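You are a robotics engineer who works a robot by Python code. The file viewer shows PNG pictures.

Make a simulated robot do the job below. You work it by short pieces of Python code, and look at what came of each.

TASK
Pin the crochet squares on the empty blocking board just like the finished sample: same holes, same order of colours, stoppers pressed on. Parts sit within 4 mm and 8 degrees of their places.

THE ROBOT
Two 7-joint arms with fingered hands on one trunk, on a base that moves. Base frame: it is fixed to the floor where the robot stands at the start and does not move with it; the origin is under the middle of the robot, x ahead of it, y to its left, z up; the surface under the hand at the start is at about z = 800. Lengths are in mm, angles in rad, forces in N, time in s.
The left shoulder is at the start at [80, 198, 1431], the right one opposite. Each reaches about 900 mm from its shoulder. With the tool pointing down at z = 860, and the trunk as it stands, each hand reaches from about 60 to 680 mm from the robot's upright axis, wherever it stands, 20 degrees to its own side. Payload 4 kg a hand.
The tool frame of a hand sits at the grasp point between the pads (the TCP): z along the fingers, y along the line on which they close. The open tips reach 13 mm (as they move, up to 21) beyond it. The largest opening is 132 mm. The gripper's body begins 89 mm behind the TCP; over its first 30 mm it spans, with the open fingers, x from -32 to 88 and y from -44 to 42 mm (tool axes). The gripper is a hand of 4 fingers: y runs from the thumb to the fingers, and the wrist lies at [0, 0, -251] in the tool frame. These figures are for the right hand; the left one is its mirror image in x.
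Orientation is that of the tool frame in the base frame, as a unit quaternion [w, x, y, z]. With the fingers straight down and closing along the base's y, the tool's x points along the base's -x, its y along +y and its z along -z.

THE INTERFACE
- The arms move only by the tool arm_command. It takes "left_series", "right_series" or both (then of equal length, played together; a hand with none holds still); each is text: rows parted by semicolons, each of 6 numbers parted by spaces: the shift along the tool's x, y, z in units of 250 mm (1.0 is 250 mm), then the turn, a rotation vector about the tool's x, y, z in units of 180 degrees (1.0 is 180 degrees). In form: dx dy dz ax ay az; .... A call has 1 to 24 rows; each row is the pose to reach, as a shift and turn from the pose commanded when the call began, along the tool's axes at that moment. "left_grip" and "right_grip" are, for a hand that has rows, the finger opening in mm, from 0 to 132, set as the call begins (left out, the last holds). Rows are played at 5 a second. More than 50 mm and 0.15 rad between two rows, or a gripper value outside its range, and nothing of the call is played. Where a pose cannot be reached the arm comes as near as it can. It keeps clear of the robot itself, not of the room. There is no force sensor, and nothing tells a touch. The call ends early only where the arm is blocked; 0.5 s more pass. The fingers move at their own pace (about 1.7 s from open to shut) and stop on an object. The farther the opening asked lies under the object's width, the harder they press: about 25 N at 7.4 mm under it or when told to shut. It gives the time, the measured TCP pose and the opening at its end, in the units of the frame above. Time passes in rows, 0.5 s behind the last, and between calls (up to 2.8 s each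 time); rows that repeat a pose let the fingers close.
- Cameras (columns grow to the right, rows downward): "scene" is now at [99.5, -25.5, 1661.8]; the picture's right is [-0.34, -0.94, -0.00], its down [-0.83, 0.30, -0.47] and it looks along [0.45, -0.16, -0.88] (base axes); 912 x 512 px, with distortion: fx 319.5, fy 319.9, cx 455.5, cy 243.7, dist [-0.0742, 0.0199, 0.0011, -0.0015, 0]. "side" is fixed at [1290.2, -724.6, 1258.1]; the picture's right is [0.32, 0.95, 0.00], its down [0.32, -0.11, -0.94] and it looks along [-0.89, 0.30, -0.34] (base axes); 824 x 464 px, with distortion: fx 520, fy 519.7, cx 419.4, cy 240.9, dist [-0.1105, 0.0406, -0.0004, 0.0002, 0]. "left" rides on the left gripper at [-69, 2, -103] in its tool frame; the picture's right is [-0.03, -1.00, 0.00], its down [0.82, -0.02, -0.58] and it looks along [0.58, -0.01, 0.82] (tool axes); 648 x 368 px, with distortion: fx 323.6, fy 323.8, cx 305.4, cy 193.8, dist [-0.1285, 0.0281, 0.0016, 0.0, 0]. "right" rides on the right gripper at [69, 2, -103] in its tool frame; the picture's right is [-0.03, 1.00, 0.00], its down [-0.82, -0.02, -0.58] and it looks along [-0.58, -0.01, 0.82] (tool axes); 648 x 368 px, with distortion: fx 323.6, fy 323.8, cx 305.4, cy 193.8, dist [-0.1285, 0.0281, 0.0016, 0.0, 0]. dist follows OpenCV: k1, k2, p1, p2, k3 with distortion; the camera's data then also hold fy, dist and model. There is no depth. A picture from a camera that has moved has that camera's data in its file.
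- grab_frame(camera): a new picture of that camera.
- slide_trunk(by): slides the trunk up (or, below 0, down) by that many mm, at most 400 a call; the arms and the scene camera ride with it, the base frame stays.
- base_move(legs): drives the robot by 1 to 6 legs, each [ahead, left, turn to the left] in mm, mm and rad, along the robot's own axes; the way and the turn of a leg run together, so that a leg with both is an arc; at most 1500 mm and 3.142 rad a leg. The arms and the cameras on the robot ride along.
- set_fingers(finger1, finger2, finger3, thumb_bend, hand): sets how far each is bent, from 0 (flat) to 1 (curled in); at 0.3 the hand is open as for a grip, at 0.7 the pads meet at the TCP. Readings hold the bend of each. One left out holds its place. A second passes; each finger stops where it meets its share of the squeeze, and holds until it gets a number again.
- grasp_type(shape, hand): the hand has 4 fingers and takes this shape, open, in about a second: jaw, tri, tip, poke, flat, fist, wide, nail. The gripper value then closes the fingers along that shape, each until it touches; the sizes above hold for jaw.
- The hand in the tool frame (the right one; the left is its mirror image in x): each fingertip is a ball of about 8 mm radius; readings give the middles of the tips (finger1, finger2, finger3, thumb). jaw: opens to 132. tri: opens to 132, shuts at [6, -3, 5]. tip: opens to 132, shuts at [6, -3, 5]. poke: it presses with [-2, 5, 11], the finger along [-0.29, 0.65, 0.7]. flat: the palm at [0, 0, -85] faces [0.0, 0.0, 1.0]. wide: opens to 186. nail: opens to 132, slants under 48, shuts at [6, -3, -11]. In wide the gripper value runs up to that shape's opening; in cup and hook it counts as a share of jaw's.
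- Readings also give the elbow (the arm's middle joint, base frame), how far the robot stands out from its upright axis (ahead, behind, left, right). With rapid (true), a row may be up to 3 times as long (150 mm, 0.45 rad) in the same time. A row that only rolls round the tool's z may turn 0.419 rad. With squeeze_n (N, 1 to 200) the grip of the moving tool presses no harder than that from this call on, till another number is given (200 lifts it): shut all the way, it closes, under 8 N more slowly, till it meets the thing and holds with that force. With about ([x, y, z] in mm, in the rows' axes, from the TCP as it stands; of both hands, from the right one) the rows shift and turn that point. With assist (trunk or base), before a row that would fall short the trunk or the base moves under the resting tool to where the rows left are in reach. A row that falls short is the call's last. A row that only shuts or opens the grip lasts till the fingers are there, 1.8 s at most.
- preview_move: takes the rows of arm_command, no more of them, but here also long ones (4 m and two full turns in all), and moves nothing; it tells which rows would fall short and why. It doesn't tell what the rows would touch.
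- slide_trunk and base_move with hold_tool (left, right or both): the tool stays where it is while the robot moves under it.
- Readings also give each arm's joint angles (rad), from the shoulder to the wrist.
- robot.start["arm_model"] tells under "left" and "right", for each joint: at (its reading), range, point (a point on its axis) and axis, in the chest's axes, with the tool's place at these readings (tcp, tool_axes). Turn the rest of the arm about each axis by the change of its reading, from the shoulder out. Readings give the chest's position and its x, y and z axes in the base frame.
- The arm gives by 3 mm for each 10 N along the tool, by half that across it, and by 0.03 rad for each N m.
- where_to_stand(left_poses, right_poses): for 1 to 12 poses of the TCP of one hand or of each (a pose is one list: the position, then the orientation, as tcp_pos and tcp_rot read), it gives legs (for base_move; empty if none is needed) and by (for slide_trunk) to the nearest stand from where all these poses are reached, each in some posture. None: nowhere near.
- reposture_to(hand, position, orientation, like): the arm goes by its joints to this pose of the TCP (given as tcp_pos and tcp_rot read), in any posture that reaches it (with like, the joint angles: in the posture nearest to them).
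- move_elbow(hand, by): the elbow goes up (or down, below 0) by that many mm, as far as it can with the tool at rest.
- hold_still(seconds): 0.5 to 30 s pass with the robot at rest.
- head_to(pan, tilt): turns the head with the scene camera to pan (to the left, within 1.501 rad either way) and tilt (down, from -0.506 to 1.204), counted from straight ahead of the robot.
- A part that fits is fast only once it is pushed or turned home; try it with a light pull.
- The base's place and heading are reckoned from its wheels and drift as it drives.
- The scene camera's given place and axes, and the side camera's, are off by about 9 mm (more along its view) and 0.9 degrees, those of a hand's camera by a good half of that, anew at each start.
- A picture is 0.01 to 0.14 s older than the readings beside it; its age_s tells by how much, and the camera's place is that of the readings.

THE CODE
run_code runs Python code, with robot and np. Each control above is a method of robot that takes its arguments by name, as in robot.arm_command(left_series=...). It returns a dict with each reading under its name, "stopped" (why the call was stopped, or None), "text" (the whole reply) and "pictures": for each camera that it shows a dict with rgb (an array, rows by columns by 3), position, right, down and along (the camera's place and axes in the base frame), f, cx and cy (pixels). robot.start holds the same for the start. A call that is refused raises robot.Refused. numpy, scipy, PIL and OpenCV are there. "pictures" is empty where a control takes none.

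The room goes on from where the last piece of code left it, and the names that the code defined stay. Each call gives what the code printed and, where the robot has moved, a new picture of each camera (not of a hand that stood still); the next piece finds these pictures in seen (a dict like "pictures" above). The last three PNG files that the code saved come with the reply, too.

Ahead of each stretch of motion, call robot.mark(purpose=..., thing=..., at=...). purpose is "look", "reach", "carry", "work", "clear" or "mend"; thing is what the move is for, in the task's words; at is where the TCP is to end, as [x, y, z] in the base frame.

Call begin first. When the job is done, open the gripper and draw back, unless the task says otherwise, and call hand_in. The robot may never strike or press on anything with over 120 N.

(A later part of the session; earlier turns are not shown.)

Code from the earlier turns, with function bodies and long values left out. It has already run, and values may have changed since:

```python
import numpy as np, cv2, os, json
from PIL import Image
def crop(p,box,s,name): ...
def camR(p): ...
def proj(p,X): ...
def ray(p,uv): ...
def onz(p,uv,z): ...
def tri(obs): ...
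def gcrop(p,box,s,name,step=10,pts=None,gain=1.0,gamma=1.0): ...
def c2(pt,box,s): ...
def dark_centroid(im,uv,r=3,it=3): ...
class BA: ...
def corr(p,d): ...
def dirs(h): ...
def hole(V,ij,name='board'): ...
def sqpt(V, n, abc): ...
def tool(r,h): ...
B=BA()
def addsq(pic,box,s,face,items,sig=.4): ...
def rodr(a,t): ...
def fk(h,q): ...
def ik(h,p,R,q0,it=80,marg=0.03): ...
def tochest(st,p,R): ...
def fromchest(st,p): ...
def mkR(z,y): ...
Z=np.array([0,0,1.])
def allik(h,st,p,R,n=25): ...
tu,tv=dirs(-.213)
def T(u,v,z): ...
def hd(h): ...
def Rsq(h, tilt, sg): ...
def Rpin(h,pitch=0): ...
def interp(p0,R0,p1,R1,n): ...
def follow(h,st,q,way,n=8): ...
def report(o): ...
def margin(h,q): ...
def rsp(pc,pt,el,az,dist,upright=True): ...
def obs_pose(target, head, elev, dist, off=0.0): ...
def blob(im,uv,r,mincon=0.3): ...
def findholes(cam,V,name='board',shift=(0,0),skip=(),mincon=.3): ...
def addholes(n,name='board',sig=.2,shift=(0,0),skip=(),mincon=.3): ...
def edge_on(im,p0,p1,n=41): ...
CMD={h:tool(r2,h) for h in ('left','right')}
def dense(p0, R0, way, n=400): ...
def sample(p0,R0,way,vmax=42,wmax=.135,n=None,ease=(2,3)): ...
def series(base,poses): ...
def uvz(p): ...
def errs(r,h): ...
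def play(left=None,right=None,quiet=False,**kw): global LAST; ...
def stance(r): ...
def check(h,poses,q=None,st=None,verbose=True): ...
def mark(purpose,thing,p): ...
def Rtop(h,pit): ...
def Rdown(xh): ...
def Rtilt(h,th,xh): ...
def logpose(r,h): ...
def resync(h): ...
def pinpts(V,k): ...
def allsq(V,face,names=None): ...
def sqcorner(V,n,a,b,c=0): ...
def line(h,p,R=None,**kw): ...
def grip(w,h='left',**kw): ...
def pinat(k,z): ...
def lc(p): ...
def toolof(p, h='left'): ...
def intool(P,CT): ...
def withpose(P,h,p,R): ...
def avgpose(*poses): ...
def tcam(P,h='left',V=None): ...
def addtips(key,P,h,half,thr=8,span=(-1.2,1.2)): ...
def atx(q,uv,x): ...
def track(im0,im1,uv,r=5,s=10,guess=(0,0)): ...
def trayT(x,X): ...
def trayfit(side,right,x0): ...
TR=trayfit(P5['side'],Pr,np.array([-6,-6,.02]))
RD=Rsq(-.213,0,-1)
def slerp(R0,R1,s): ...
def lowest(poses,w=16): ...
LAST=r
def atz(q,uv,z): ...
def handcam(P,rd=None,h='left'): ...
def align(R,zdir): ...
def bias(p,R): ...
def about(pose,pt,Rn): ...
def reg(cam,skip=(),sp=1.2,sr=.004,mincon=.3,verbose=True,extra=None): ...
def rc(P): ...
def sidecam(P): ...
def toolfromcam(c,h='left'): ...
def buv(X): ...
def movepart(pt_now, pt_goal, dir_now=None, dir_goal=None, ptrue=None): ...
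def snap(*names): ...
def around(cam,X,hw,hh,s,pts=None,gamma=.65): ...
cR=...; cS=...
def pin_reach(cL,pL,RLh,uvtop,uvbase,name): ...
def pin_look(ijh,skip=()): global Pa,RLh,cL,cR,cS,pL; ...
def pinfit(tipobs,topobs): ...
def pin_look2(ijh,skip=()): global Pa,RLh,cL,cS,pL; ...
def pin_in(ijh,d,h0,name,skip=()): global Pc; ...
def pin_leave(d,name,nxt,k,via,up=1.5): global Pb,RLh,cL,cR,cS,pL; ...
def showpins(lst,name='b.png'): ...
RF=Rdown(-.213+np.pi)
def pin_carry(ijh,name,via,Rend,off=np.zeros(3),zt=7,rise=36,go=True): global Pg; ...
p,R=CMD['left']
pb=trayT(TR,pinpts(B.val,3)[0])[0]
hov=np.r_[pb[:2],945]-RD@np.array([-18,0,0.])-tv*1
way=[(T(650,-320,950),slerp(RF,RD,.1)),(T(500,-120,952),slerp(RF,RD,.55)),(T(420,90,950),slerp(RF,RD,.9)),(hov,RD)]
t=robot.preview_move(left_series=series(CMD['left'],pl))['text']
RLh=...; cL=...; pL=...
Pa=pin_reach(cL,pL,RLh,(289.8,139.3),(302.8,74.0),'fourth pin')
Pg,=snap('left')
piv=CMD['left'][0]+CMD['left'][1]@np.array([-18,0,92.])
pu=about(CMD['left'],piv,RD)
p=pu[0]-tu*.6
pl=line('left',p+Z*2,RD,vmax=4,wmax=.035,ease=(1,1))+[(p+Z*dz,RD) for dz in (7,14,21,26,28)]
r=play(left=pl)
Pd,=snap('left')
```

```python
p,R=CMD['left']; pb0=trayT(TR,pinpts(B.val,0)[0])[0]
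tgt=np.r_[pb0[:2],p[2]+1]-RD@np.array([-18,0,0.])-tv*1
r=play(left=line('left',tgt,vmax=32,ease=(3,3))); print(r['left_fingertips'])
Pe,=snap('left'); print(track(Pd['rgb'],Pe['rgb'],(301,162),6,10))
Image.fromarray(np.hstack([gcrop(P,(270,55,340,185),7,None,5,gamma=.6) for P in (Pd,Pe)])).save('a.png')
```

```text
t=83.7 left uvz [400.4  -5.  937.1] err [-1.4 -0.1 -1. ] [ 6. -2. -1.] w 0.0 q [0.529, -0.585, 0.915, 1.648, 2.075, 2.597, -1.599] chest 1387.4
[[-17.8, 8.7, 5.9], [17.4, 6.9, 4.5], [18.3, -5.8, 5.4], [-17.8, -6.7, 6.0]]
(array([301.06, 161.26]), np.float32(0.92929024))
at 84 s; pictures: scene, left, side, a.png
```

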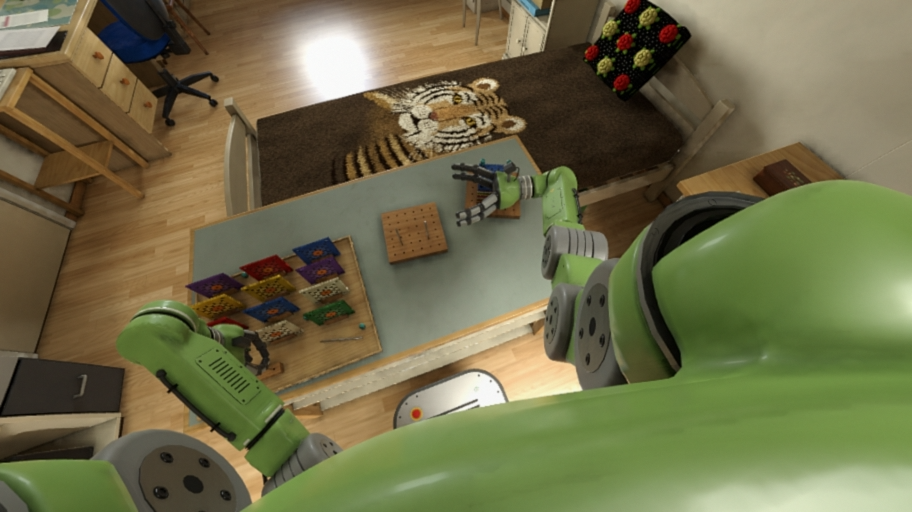

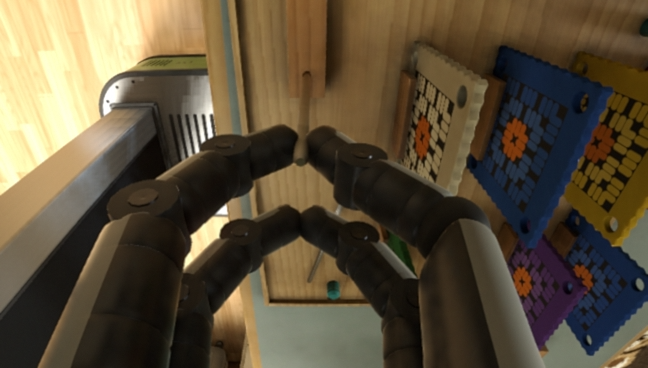

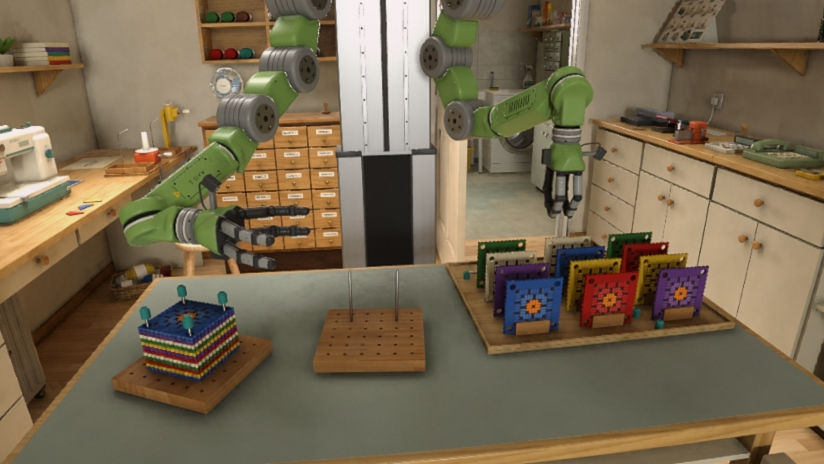

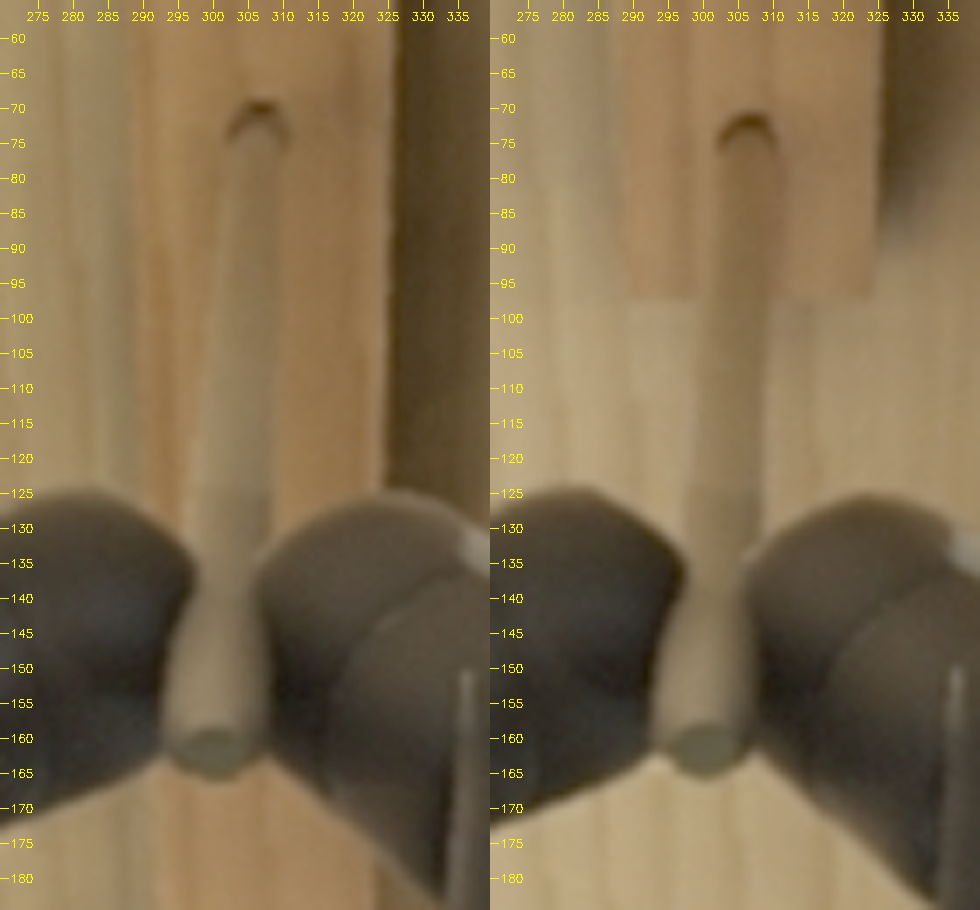

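```python
RF2=Rdown(-.213+np.pi*1.5-.96)
H44=hole(B.val,(4,4))[0]; tgt=H44+Z*6-RF2@np.array([-19,-1,104])-T(1,2.5,0)
way=[(T(422,-130,944),RD),(T(432,-290,944),RD),(T(615,-320,942),slerp(RD,RF2,.6)),(tgt+Z*10-tu*10+tv*12,RF2),(tgt,RF2)]
pl=sample(*CMD['left'],way,vmax=38,ease=(3,4)); print(len(pl))
for p,R in pl: print(uvz(p+R@[-18,0,104]).round(0),end=' ')
t=robot.preview_move(left_series=series(CMD['left'],pl))['text']; print(t)
if t.startswith('every row'):
    r=play(left=pl); print(r['left_fingertips']); pin_look((4,4),[(1,1),(1,4)])
```

```text
18
[404.   1. 835.] [407. -23. 836.] [413. -58. 837.] [417. -94. 838.] [ 422. -130.  839.] [ 425. -166.  840.] [ 428. -202.  840.] [ 439. -236.  840.] [ 464. -263.  840.] [ 498. -280.  839.] [ 535. -289.  839.] [ 572. -297.  839.] [ 609. -309.  838.] [ 640. -325.  837.] [ 665. -348.  837.] [ 683. -368.  834.] [ 695. -382.  830.] [ 700. -388.  826.] every row is in reach
left fingertips at the last pose, as now bent (base frame): [[599.0, -518.0, 924.0], [566.0, -533.0, 925.0], [571.0, -545.0, 925.0], [605.0, -532.0, 924.0]]
t=87.7 left uvz [ 685.3 -397.7  930.2] err [-0.1  0.5  0. ] [0. 4. 1.] w 0.0 q [-0.431, 0.808, 0.166, 0.621, 2.512, 1.946, -1.166] chest 1390.7
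[[-17.8, 8.7, 5.9], [17.4, 6.9, 4.5], [18.3, -5.8, 5.4], [-17.8, -7.3, 4.7]]
reg n 29 rms 0.08 d [0.  1.3 1.9] [ 2.4 -2.5 -1. ]
reg n 15 rms 0.0625 d [ 0.7 -0.8  0.5] [-0.4 -3.1  0.3]
tool-cmd [ 0.38  1.3  -0.55]
nominal tip [-2.24 -1.42  5.87]
at 88 s; pictures: scene, left, side, a.png
```

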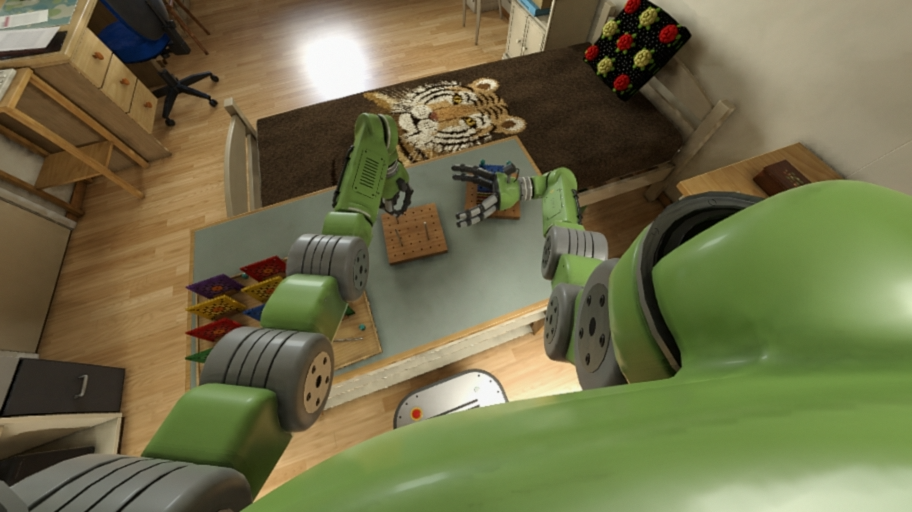

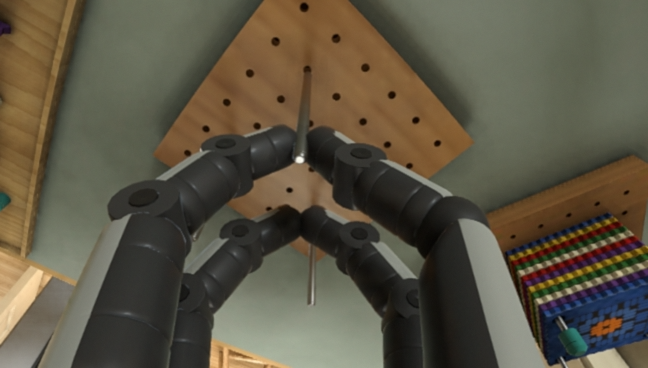

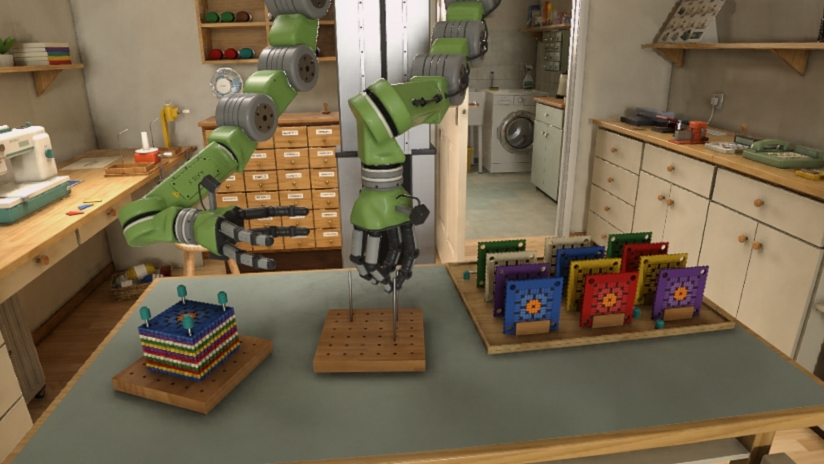

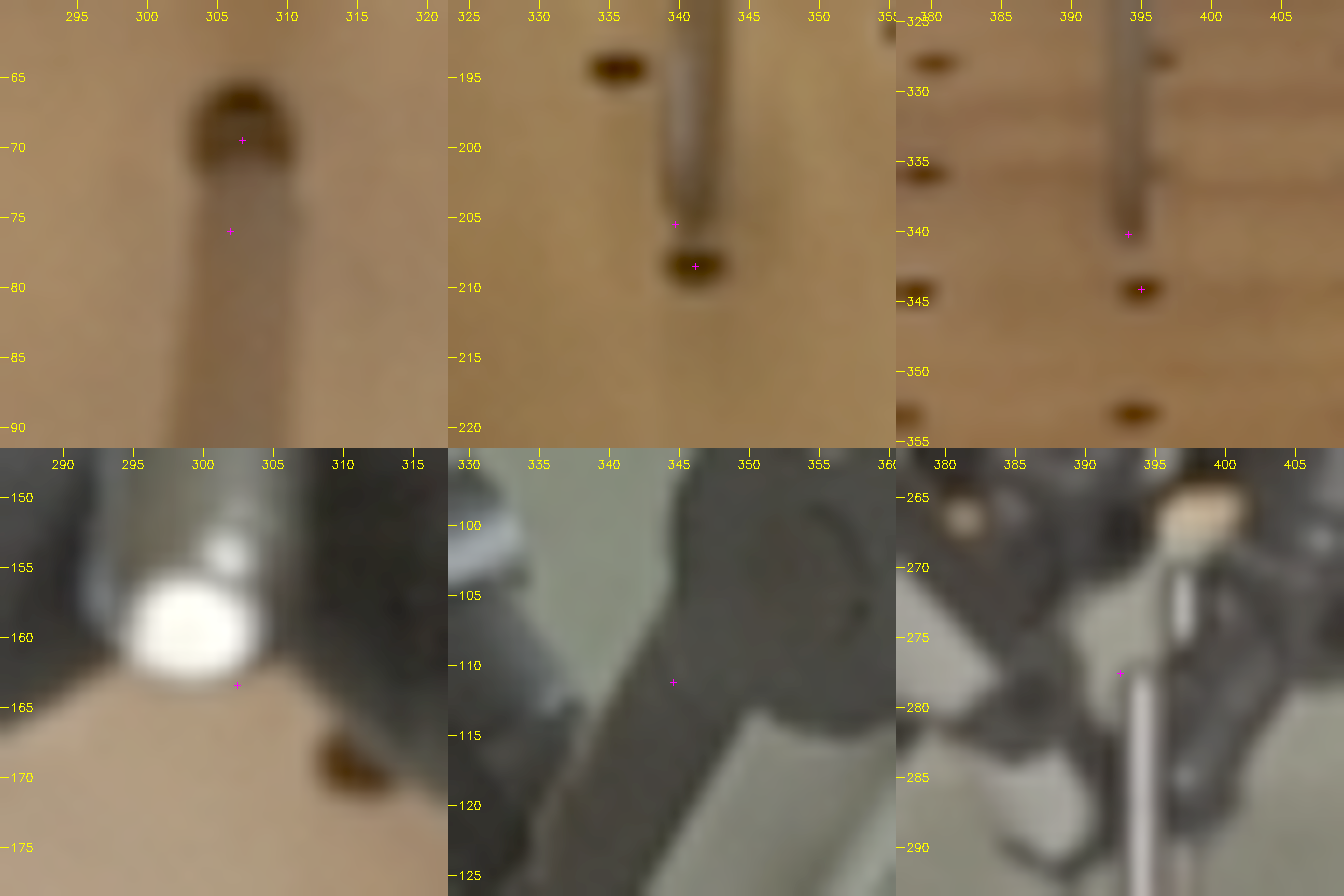

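```python
tip,top=pinfit([(cL,(307.0,73.9),.5),(cS,(394.1,340.2),.4),(cR,(340.8,205.3),.4)],[(cL,(299.3,159.4),.5),(cS,(393.9,278.0),.5)])
print(buv(tip)-buv(H44),RLh.T@(tip-pL),buv(top)-buv(H44),RLh.T@(top-pL))
goal=H44+Z*1.8+(tip-H44)*[.2,.2,0]
tp=movepart(tip,goal,top-tip,Z,pL); tipT=RLh.T@(tip-pL)
r=play(left=[((CMD['left'][0]+tp[0])/2,slerp(CMD['left'][1],tp[1],.5)),tp])
ex=pin_look2((4,4),[(1,1),(1,4)])
```

```text
res [ 0.   0.5  0.4  1.1  0.1 -0.4 -0.  -0.1 -0.4 -0.5 -0.1]
[-0.93 -1.08  5.96] [-19.22  -0.6  103.41] [ -1.44   0.73 115.92] [-19.56   1.08  -6.55]
t=89.4 left uvz [ 685.3 -397.8  926.4] err [-1.2  1.4  0.5] [-6. -3.  1.] w 0.0 q [-0.436, 0.817, 0.155, 0.611, 2.503, 1.934, -1.154] chest 1390.7
reg n 13 rms 0.0875 d [1.  0.2 0.5] [ 1.8 -2.8  1. ]
tip [-0.98  0.87  3.39]
at 89 s; pictures: scene, side, a.png
```

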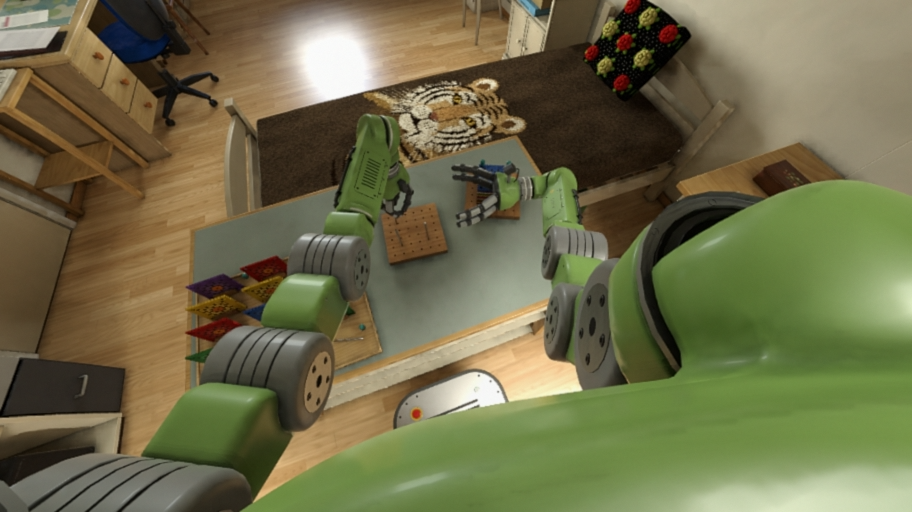

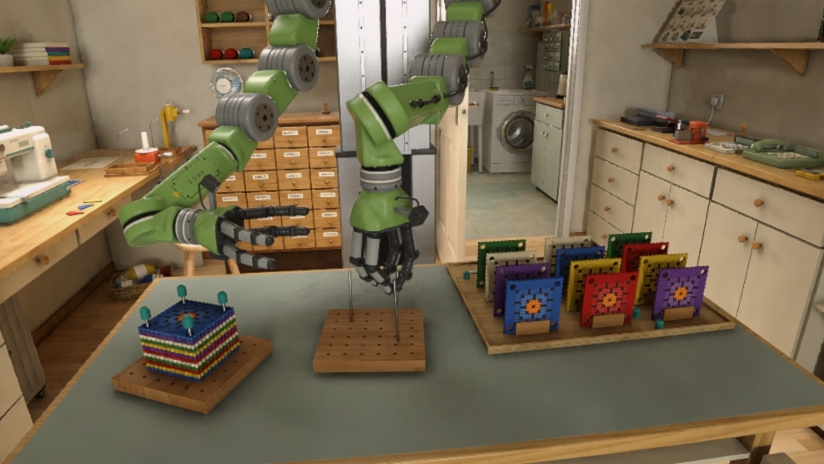

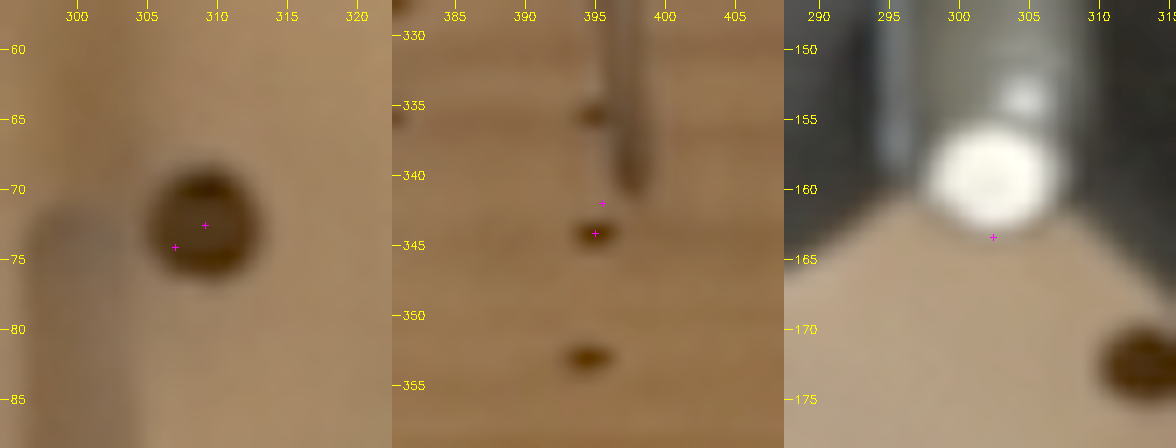

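```python
print(r['left_fingertips'])
pin_look((4,4),[(1,1),(1,4)])
gcrop(Pa,(270,55,340,185),7,'b.png',5,gamma=.6)
```

```text
[[-17.8, 8.7, 5.9], [17.7, 6.9, 4.1], [18.3, -6.2, 4.9], [-18.1, -7.3, 5.6]]
reg n 29 rms 0.0875 d [0.2 1.1 1.8] [ 2.7 -1.9 -0.9]
reg n 13 rms 0.085 d [1.  0.1 0.5] [ 1.9 -2.9  1. ]
tool-cmd [-0.92  2.84  0.99]
nominal tip [-2.29  0.53  3.29]
at 89 s; pictures: a.png, b.png
```

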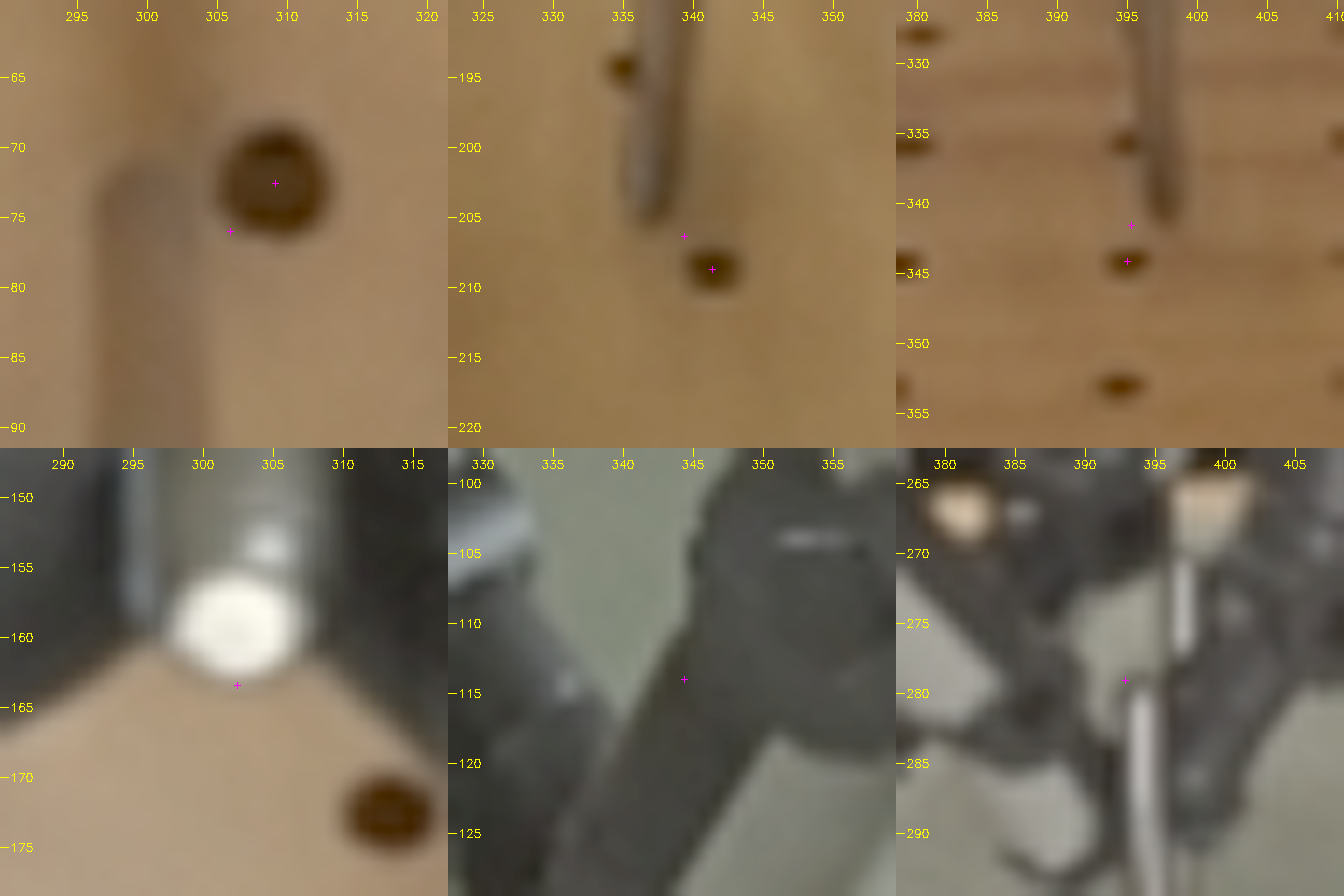

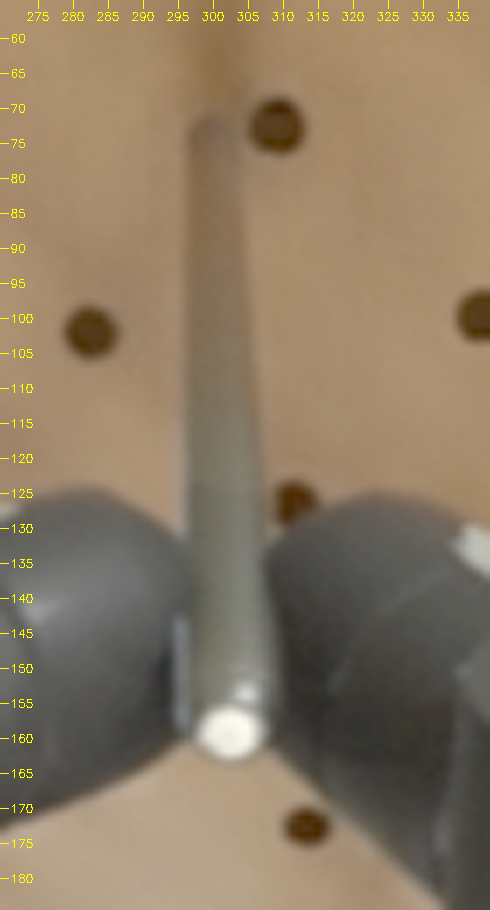

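```python
tip,top=pinfit([(cL,(299.9,74.2),.5),(cS,(397.8,341.2),.4),(cR,(336.9,204.8),.4)],[(cL,(302.5,159.2),.5),(cS,(393.9,279.5),.5)])
print(buv(tip)-buv(H44),RLh.T@(tip-pL),buv(top)-buv(H44),RLh.T@(top-pL))
goal=H44+Z*1.8+(tip-H44)*[.15,.15,0]
tp=movepart(tip,goal,top-tip,Z,pL); tipT=RLh.T@(tip-pL)
r=play(left=[((CMD['left'][0]+tp[0])/2,slerp(CMD['left'][1],tp[1],.5)),tp,tp]); print(r['left_fingertips'])
ex=pin_look2((4,4),[(1,1),(1,4)])
```

```text
res [-0.3  0.  -0.5 -0.2  0.4 -0.1 -0.1 -0.1 -0.8  0.2  0.1]
[-4.1   4.14  3.04] [-18.99   3.91 103.79] [ -1.07   0.37 112.98] [-19.46   0.05  -6.19]
t=90.3 left uvz [ 685.5 -397.6  925.6] err [-1.6  1.7  0.8] [ 3. -6. -1.] w 0.0 q [-0.429, 0.757, 0.187, 0.672, 2.524, 1.929, -1.159] chest 1390.7
[[-17.8, 8.7, 5.9], [17.7, 6.9, 4.1], [18.3, -6.2, 4.9], [-18.1, -7.3, 5.6]]
reg n 15 rms 0.085 d [-0.6 -0.6 -0.1] [-0.2 -0.9 -2. ]
tip [-0.72  1.4   1.2 ]
at 90 s; pictures: scene, side, a.png
```

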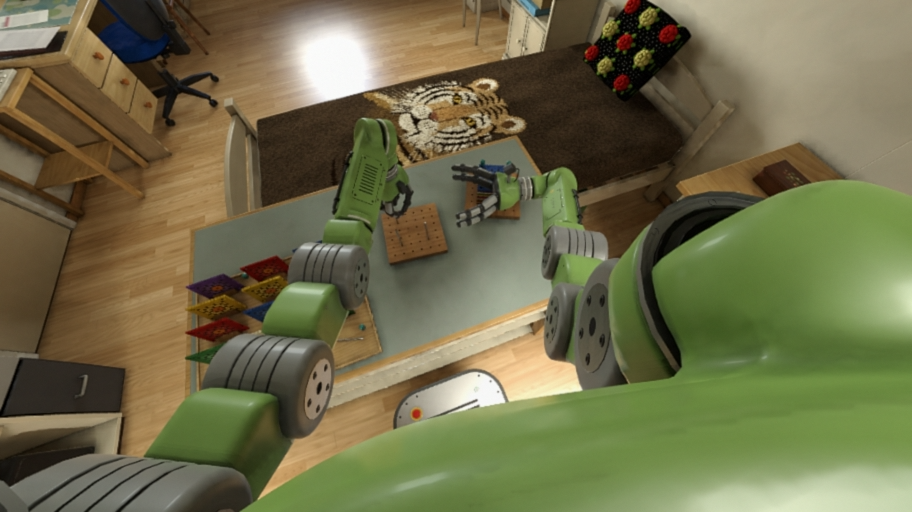

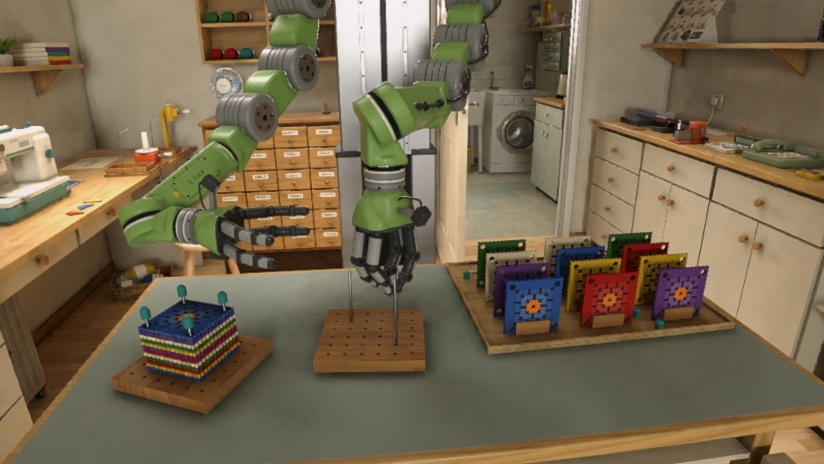

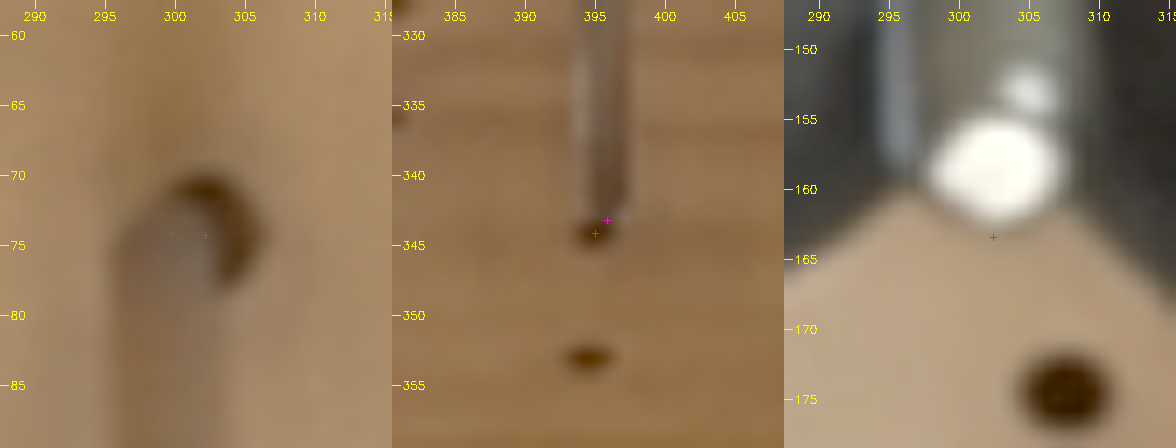

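```python
print(pin_in((4,4),(.9,-1.25),1.2,'fourth pin',[(1,1),(1,4)]))
```

```text
t=91.4 left uvz [ 687.4 -400.6  919.5] err [-0.5 -0.   0.9] [ 5. -5. -1.] w 0.0 q [-0.431, 0.784, 0.159, 0.648, 2.541, 1.892, -1.14] chest 1390.7
slid [0.45 0.03] 0.993053
t=92.8 left uvz [ 686.8 -399.3  904.6] err [-1.1  1.3  0. ] [ 5. -3. -1.] w 0.0 q [-0.431, 0.805, 0.115, 0.623, 2.573, 1.827, -1.108] chest 1392.4
slid [-3.09 -8.  ] 0.3293182
reg n 29 rms 0.08 d [0.2 1.  1.7] [ 3.  -1.8 -1.1]
reg n 13 rms 0.085 d [-0.9 -0.5 -0.2] [-0.3 -0.9 -1.6]
tip [ -0.1   -0.19 -18.84]
True
at 93 s; pictures: scene, left, side, b.png
```

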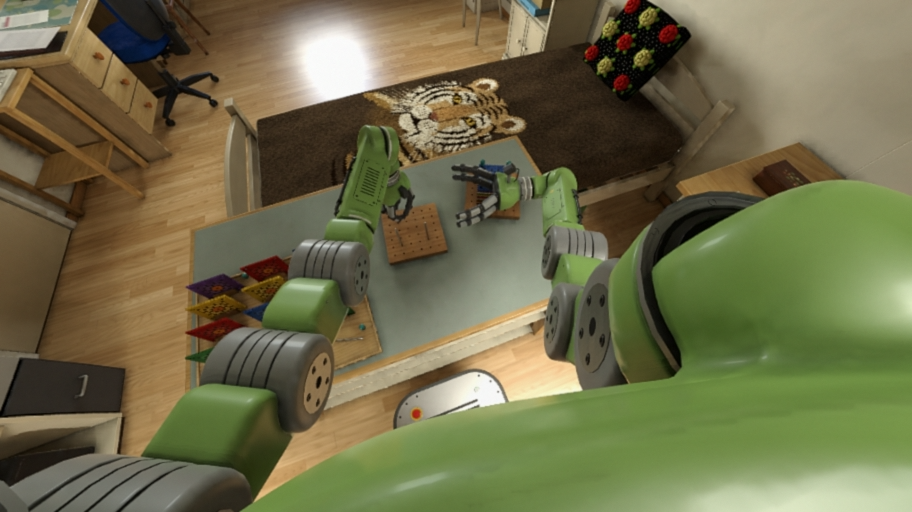

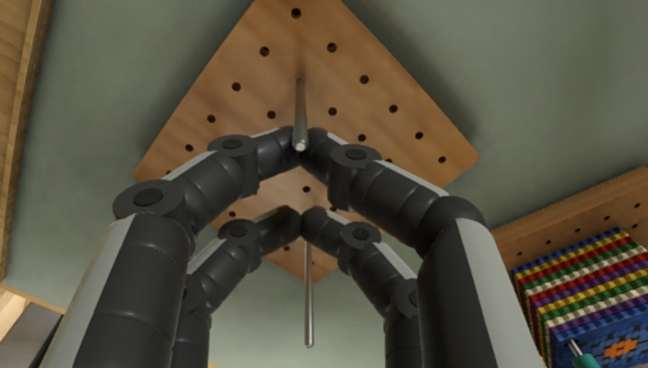

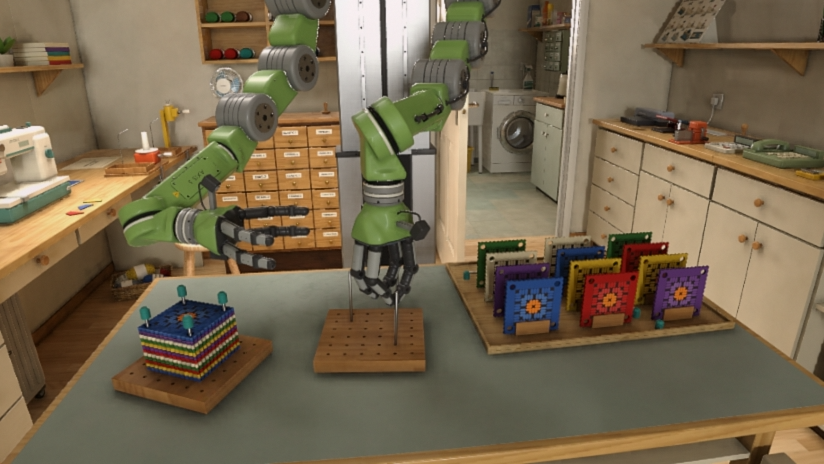

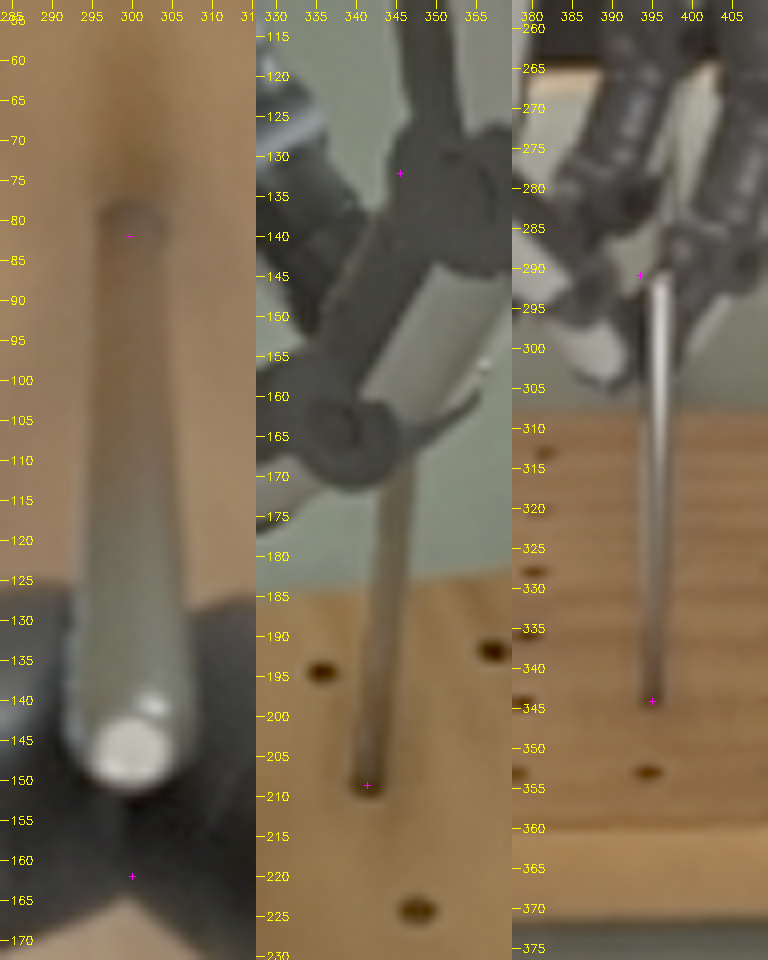

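```python
p,R=CMD['left']; R2=RF2
p2=p+R@np.array([-3,0,0.]); p2[2]=933
mark('work','fourth pin',p2)
r=play(left=[(p,R),(p+Z*3,R),(p+Z*12,slerp(R,R2,.4)),(p2-Z*4,slerp(R,R2,.85)),(p2,R2)],left_grip=14)
Pa,Pr,Ps=snap('left','right','side'); ALL=[(1,1),(1,4),(4,1),(4,4)]
cR=reg(rc(Pr),skip=ALL); cL=reg(lc(Pa),skip=ALL); cS=sidecam(Ps); pL,RLh=toolfromcam(cL); print(uvz(pL-CMD['left'][0]))
Image.fromarray(np.hstack([around(c,H44+Z*94.3,18,22,12,[H44+Z*94.3]) for c in (cL,cR,cS)])).save('a.png')
```

```text
t=95.0 left uvz [ 691.5 -399.   934. ] err [ 1.1 -0.2  1. ] [-3. -3.  1.] w 14.2 q [-0.431, 0.826, 0.162, 0.607, 2.513, 1.934, -1.159] chest 1392.4
reg n 28 rms 0.09 d [-0.   1.   1.8] [ 3.1 -2.7 -0.9]
reg n 16 rms 0.1675 d [-0.4 -0.2 -0.1] [ 3.2 -2.8 -0.8]
[0.68 1.56 0.9 ]
at 95 s; pictures: scene, left, side, a.png
```

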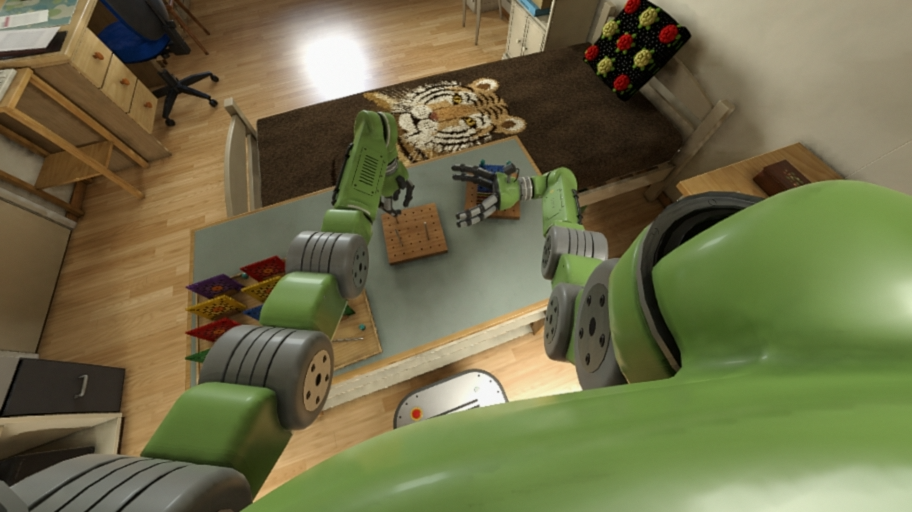

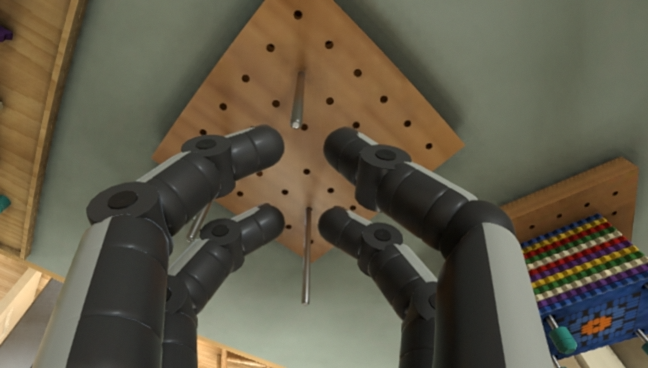

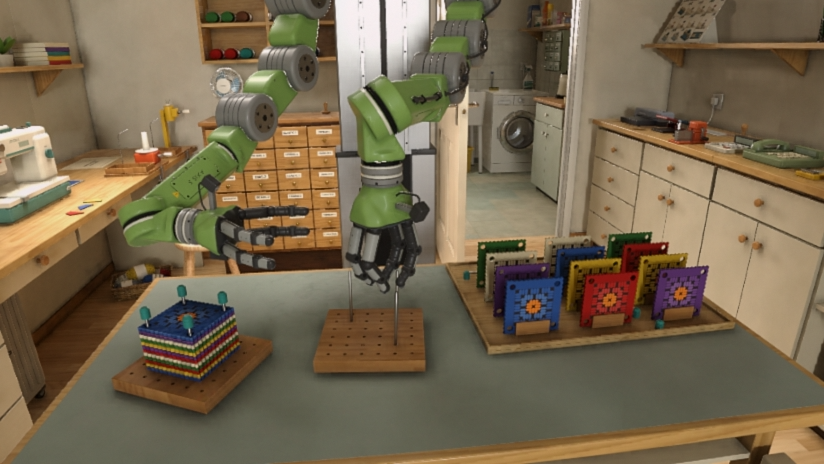

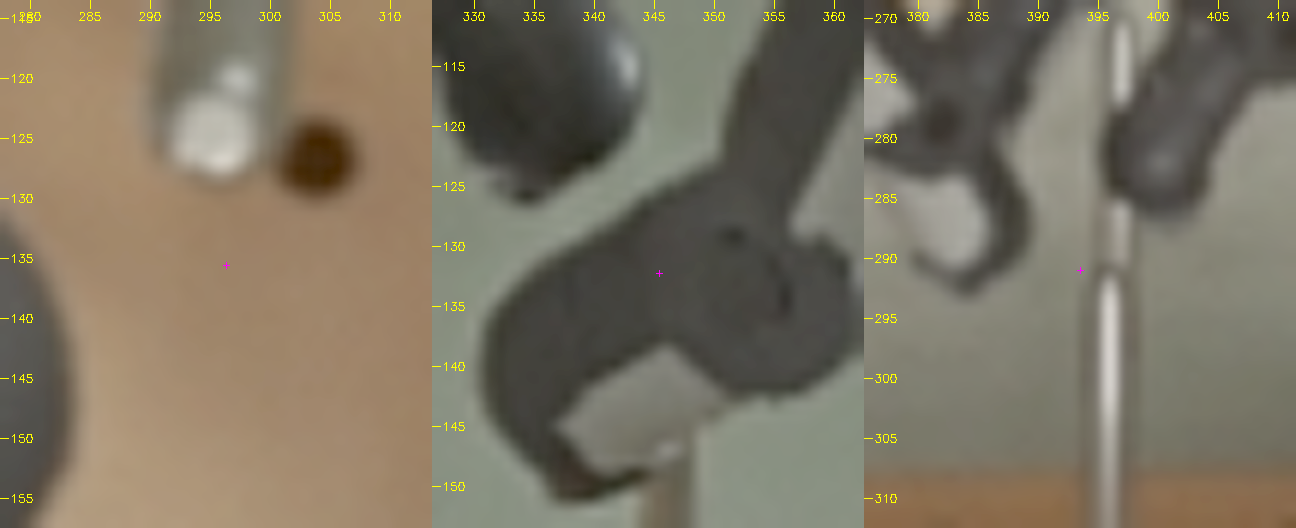

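```python
X,e=tri([(cL,(295.3,124.8)),(cS,(396.0,291.7))]); print(buv(X)-buv(H44),e,RLh.T@(X-pL))
X=onz(cL,(295.3,124.8),H44[2]+94.2)[0]; print(buv(X)-buv(H44))
def playraw(poses,**kw):
    global LAST
    r=robot.arm_command(left_series=series(CMD['left'],poses),**kw); LAST=r
    CMD['left']=poses[-1]; e=errs(r,'left'); print(f"t={r['time']}",r['stopped'],'err',uvz(e[0]).round(1),(uvz(e[1])*1000).round(0),'w',r['left_gripper_width'])
    if r['stopped']: print(r['text'])
    return r
p,R=CMD['left']; d=X-(pL+RLh@np.array([-18,0,12.2])); up=(H44-X)*[1,1,0]; print(uvz(d),uvz(up))
dxy=d*[1,1,0]*.85
r=playraw([(p+dxy,R),(p+dxy,R),(p+dxy+Z*(d[2]+2),R),(p+dxy+Z*(d[2]-1),R),(p+dxy+Z*(d[2]-2),R)]+[(p+dxy+Z*(d[2]-2)+up*s,R) for s in (.45,.9)],left_grip=0,squeeze_n=25)
Pa,Pr,Ps=snap('left','right','side'); cR=reg(rc(Pr),skip=ALL); cL=reg(lc(Pa),skip=ALL); cS=sidecam(Ps); pL,RLh=toolfromcam(cL); print(buv(pL+RLh@[-18,0,12.2])-buv(H44),r['left_fingertips'])
Image.fromarray(np.hstack([around(c,H44+Z*55,18,50,9,[H44+Z*z for z in (0,30,60,80,94.3)]) for c in (cL,cR,cS)])).save('a.png')
```

```text
[ 3.43  3.68 94.78] [array([-0.2, -0.3]), array([-0.1, -0. ])] [-21.08   3.48  18.91]
[ 3.2   3.37 94.2 ]
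[ 0.26  4.31 -7.31] [-3.52 -3.03 -0.  ]
t=96.9 None err [ 0.3  1.7 -0.2] [-2. -5.  1.] w 0.0
reg n 28 rms 0.0775 d [0.  0.9 1.7] [ 3.4 -2.4 -1. ]
reg n 14 rms 0.08 d [ 0.7 -0.7 -0. ] [-0.3 -2.7 -0.2]
[-0.43 -0.13 92.19] [[-18.1, 4.6, 4.7], [17.6, 4.5, 5.8], [17.8, -5.6, 6.1], [-18.0, -4.1, 5.0]]
at 97 s; pictures: scene, left, side, a.png
```

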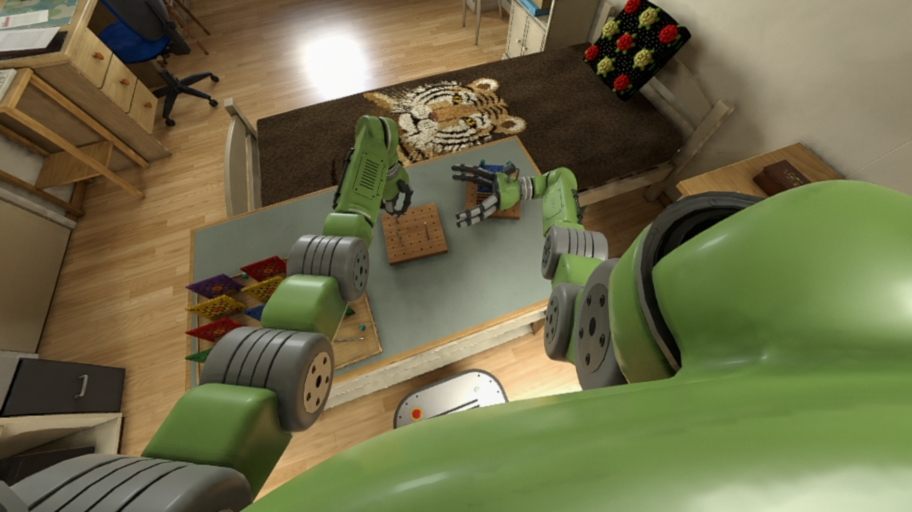

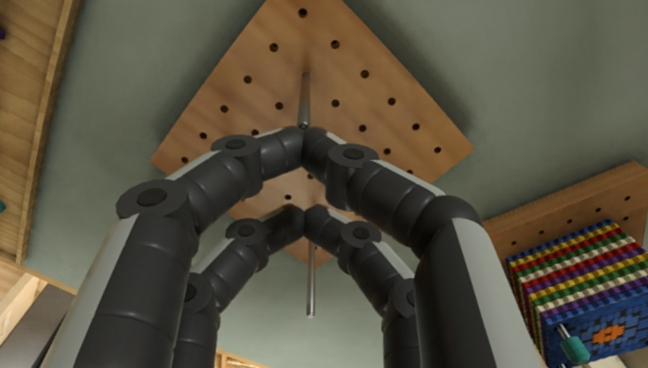

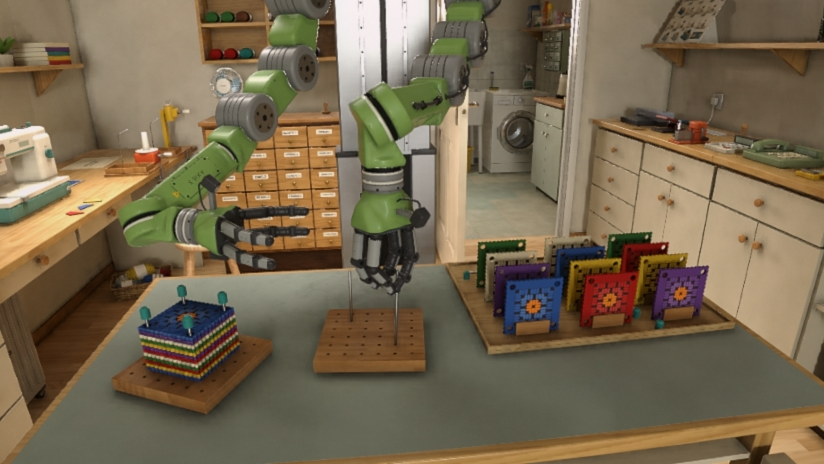

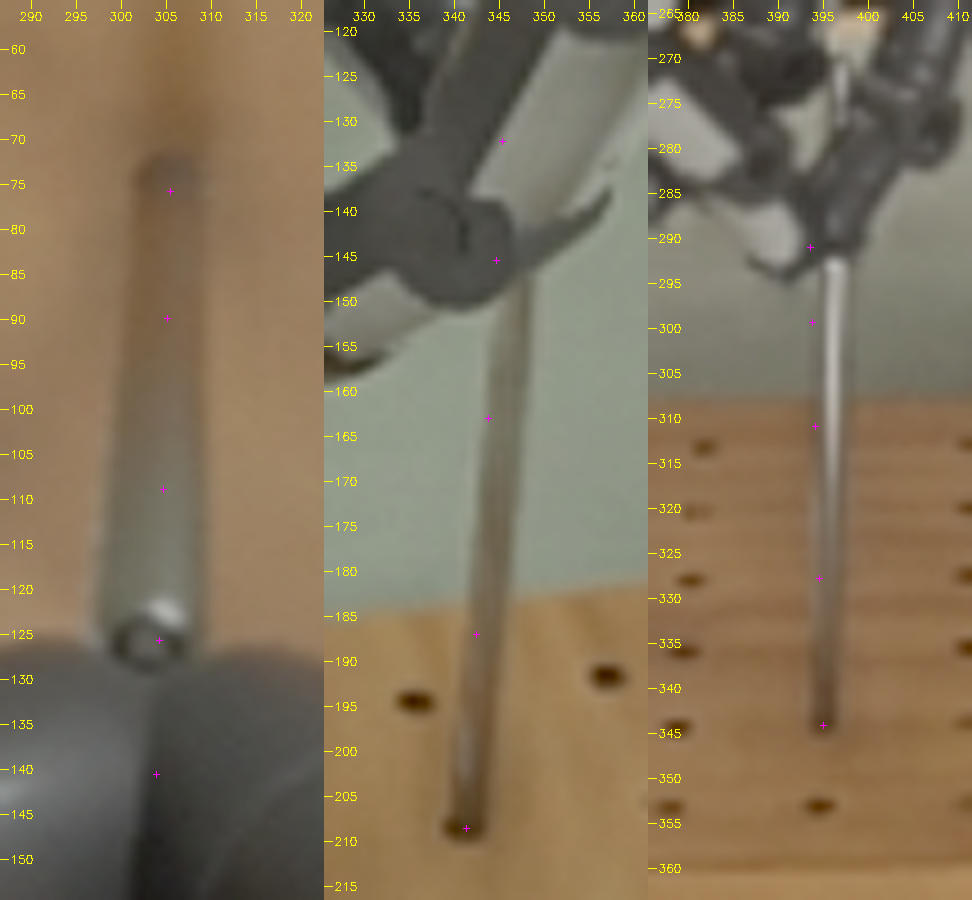

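```python
X=onz(cL,(302.8,126.2),H44[2]+94.4)[0]; print(buv(X)-buv(H44),RLh.T@(X-pL))
p,R=CMD['left']; d=X-(pL+RLh@np.array([-17.6,0,-6.5])); print(uvz(d)); dxy=d*[1,1,0]*.9
mark('mend','fourth pin',p+d)
r=play(left=[(p+Z*1,R),(p+dxy*.6+Z*0,R),(p+dxy+Z*d[2]*.4,R),(p+dxy+Z*d[2]*.8,R),(p+dxy+Z*d[2],R)],left_grip=14)
Pa,=snap('left'); cL=reg(lc(Pa),skip=ALL); pL,RLh=toolfromcam(cL); print(RLh.T@(X-pL))
gcrop(Pa,(265,65,345,190),9,'a.png',5,gamma=.6,pts=np.vstack([proj(tcam(Pa),[[-18,0,-6.5]]),proj(cL,[X,H44])]))
```

```text
[ 4.06  4.2  94.4 ] [-24.24   0.31  10.02]
[  5.37   4.05 -16.49]
t=98.2 left uvz [ 692.7 -393.8  908.7] err [0.4 0.5 1.5] [ 3. -1.  1.] w 12.9 q [-0.421, 0.883, 0.072, 0.548, 2.573, 1.813, -1.11] chest 1391.0
reg n 13 rms 0.0725 d [-1.3 -0.1 -0.5] [ 1.3 -1.1  1. ]
[-18.17  -0.38  -6.93]
at 98 s; pictures: scene, left, side, a.png
```

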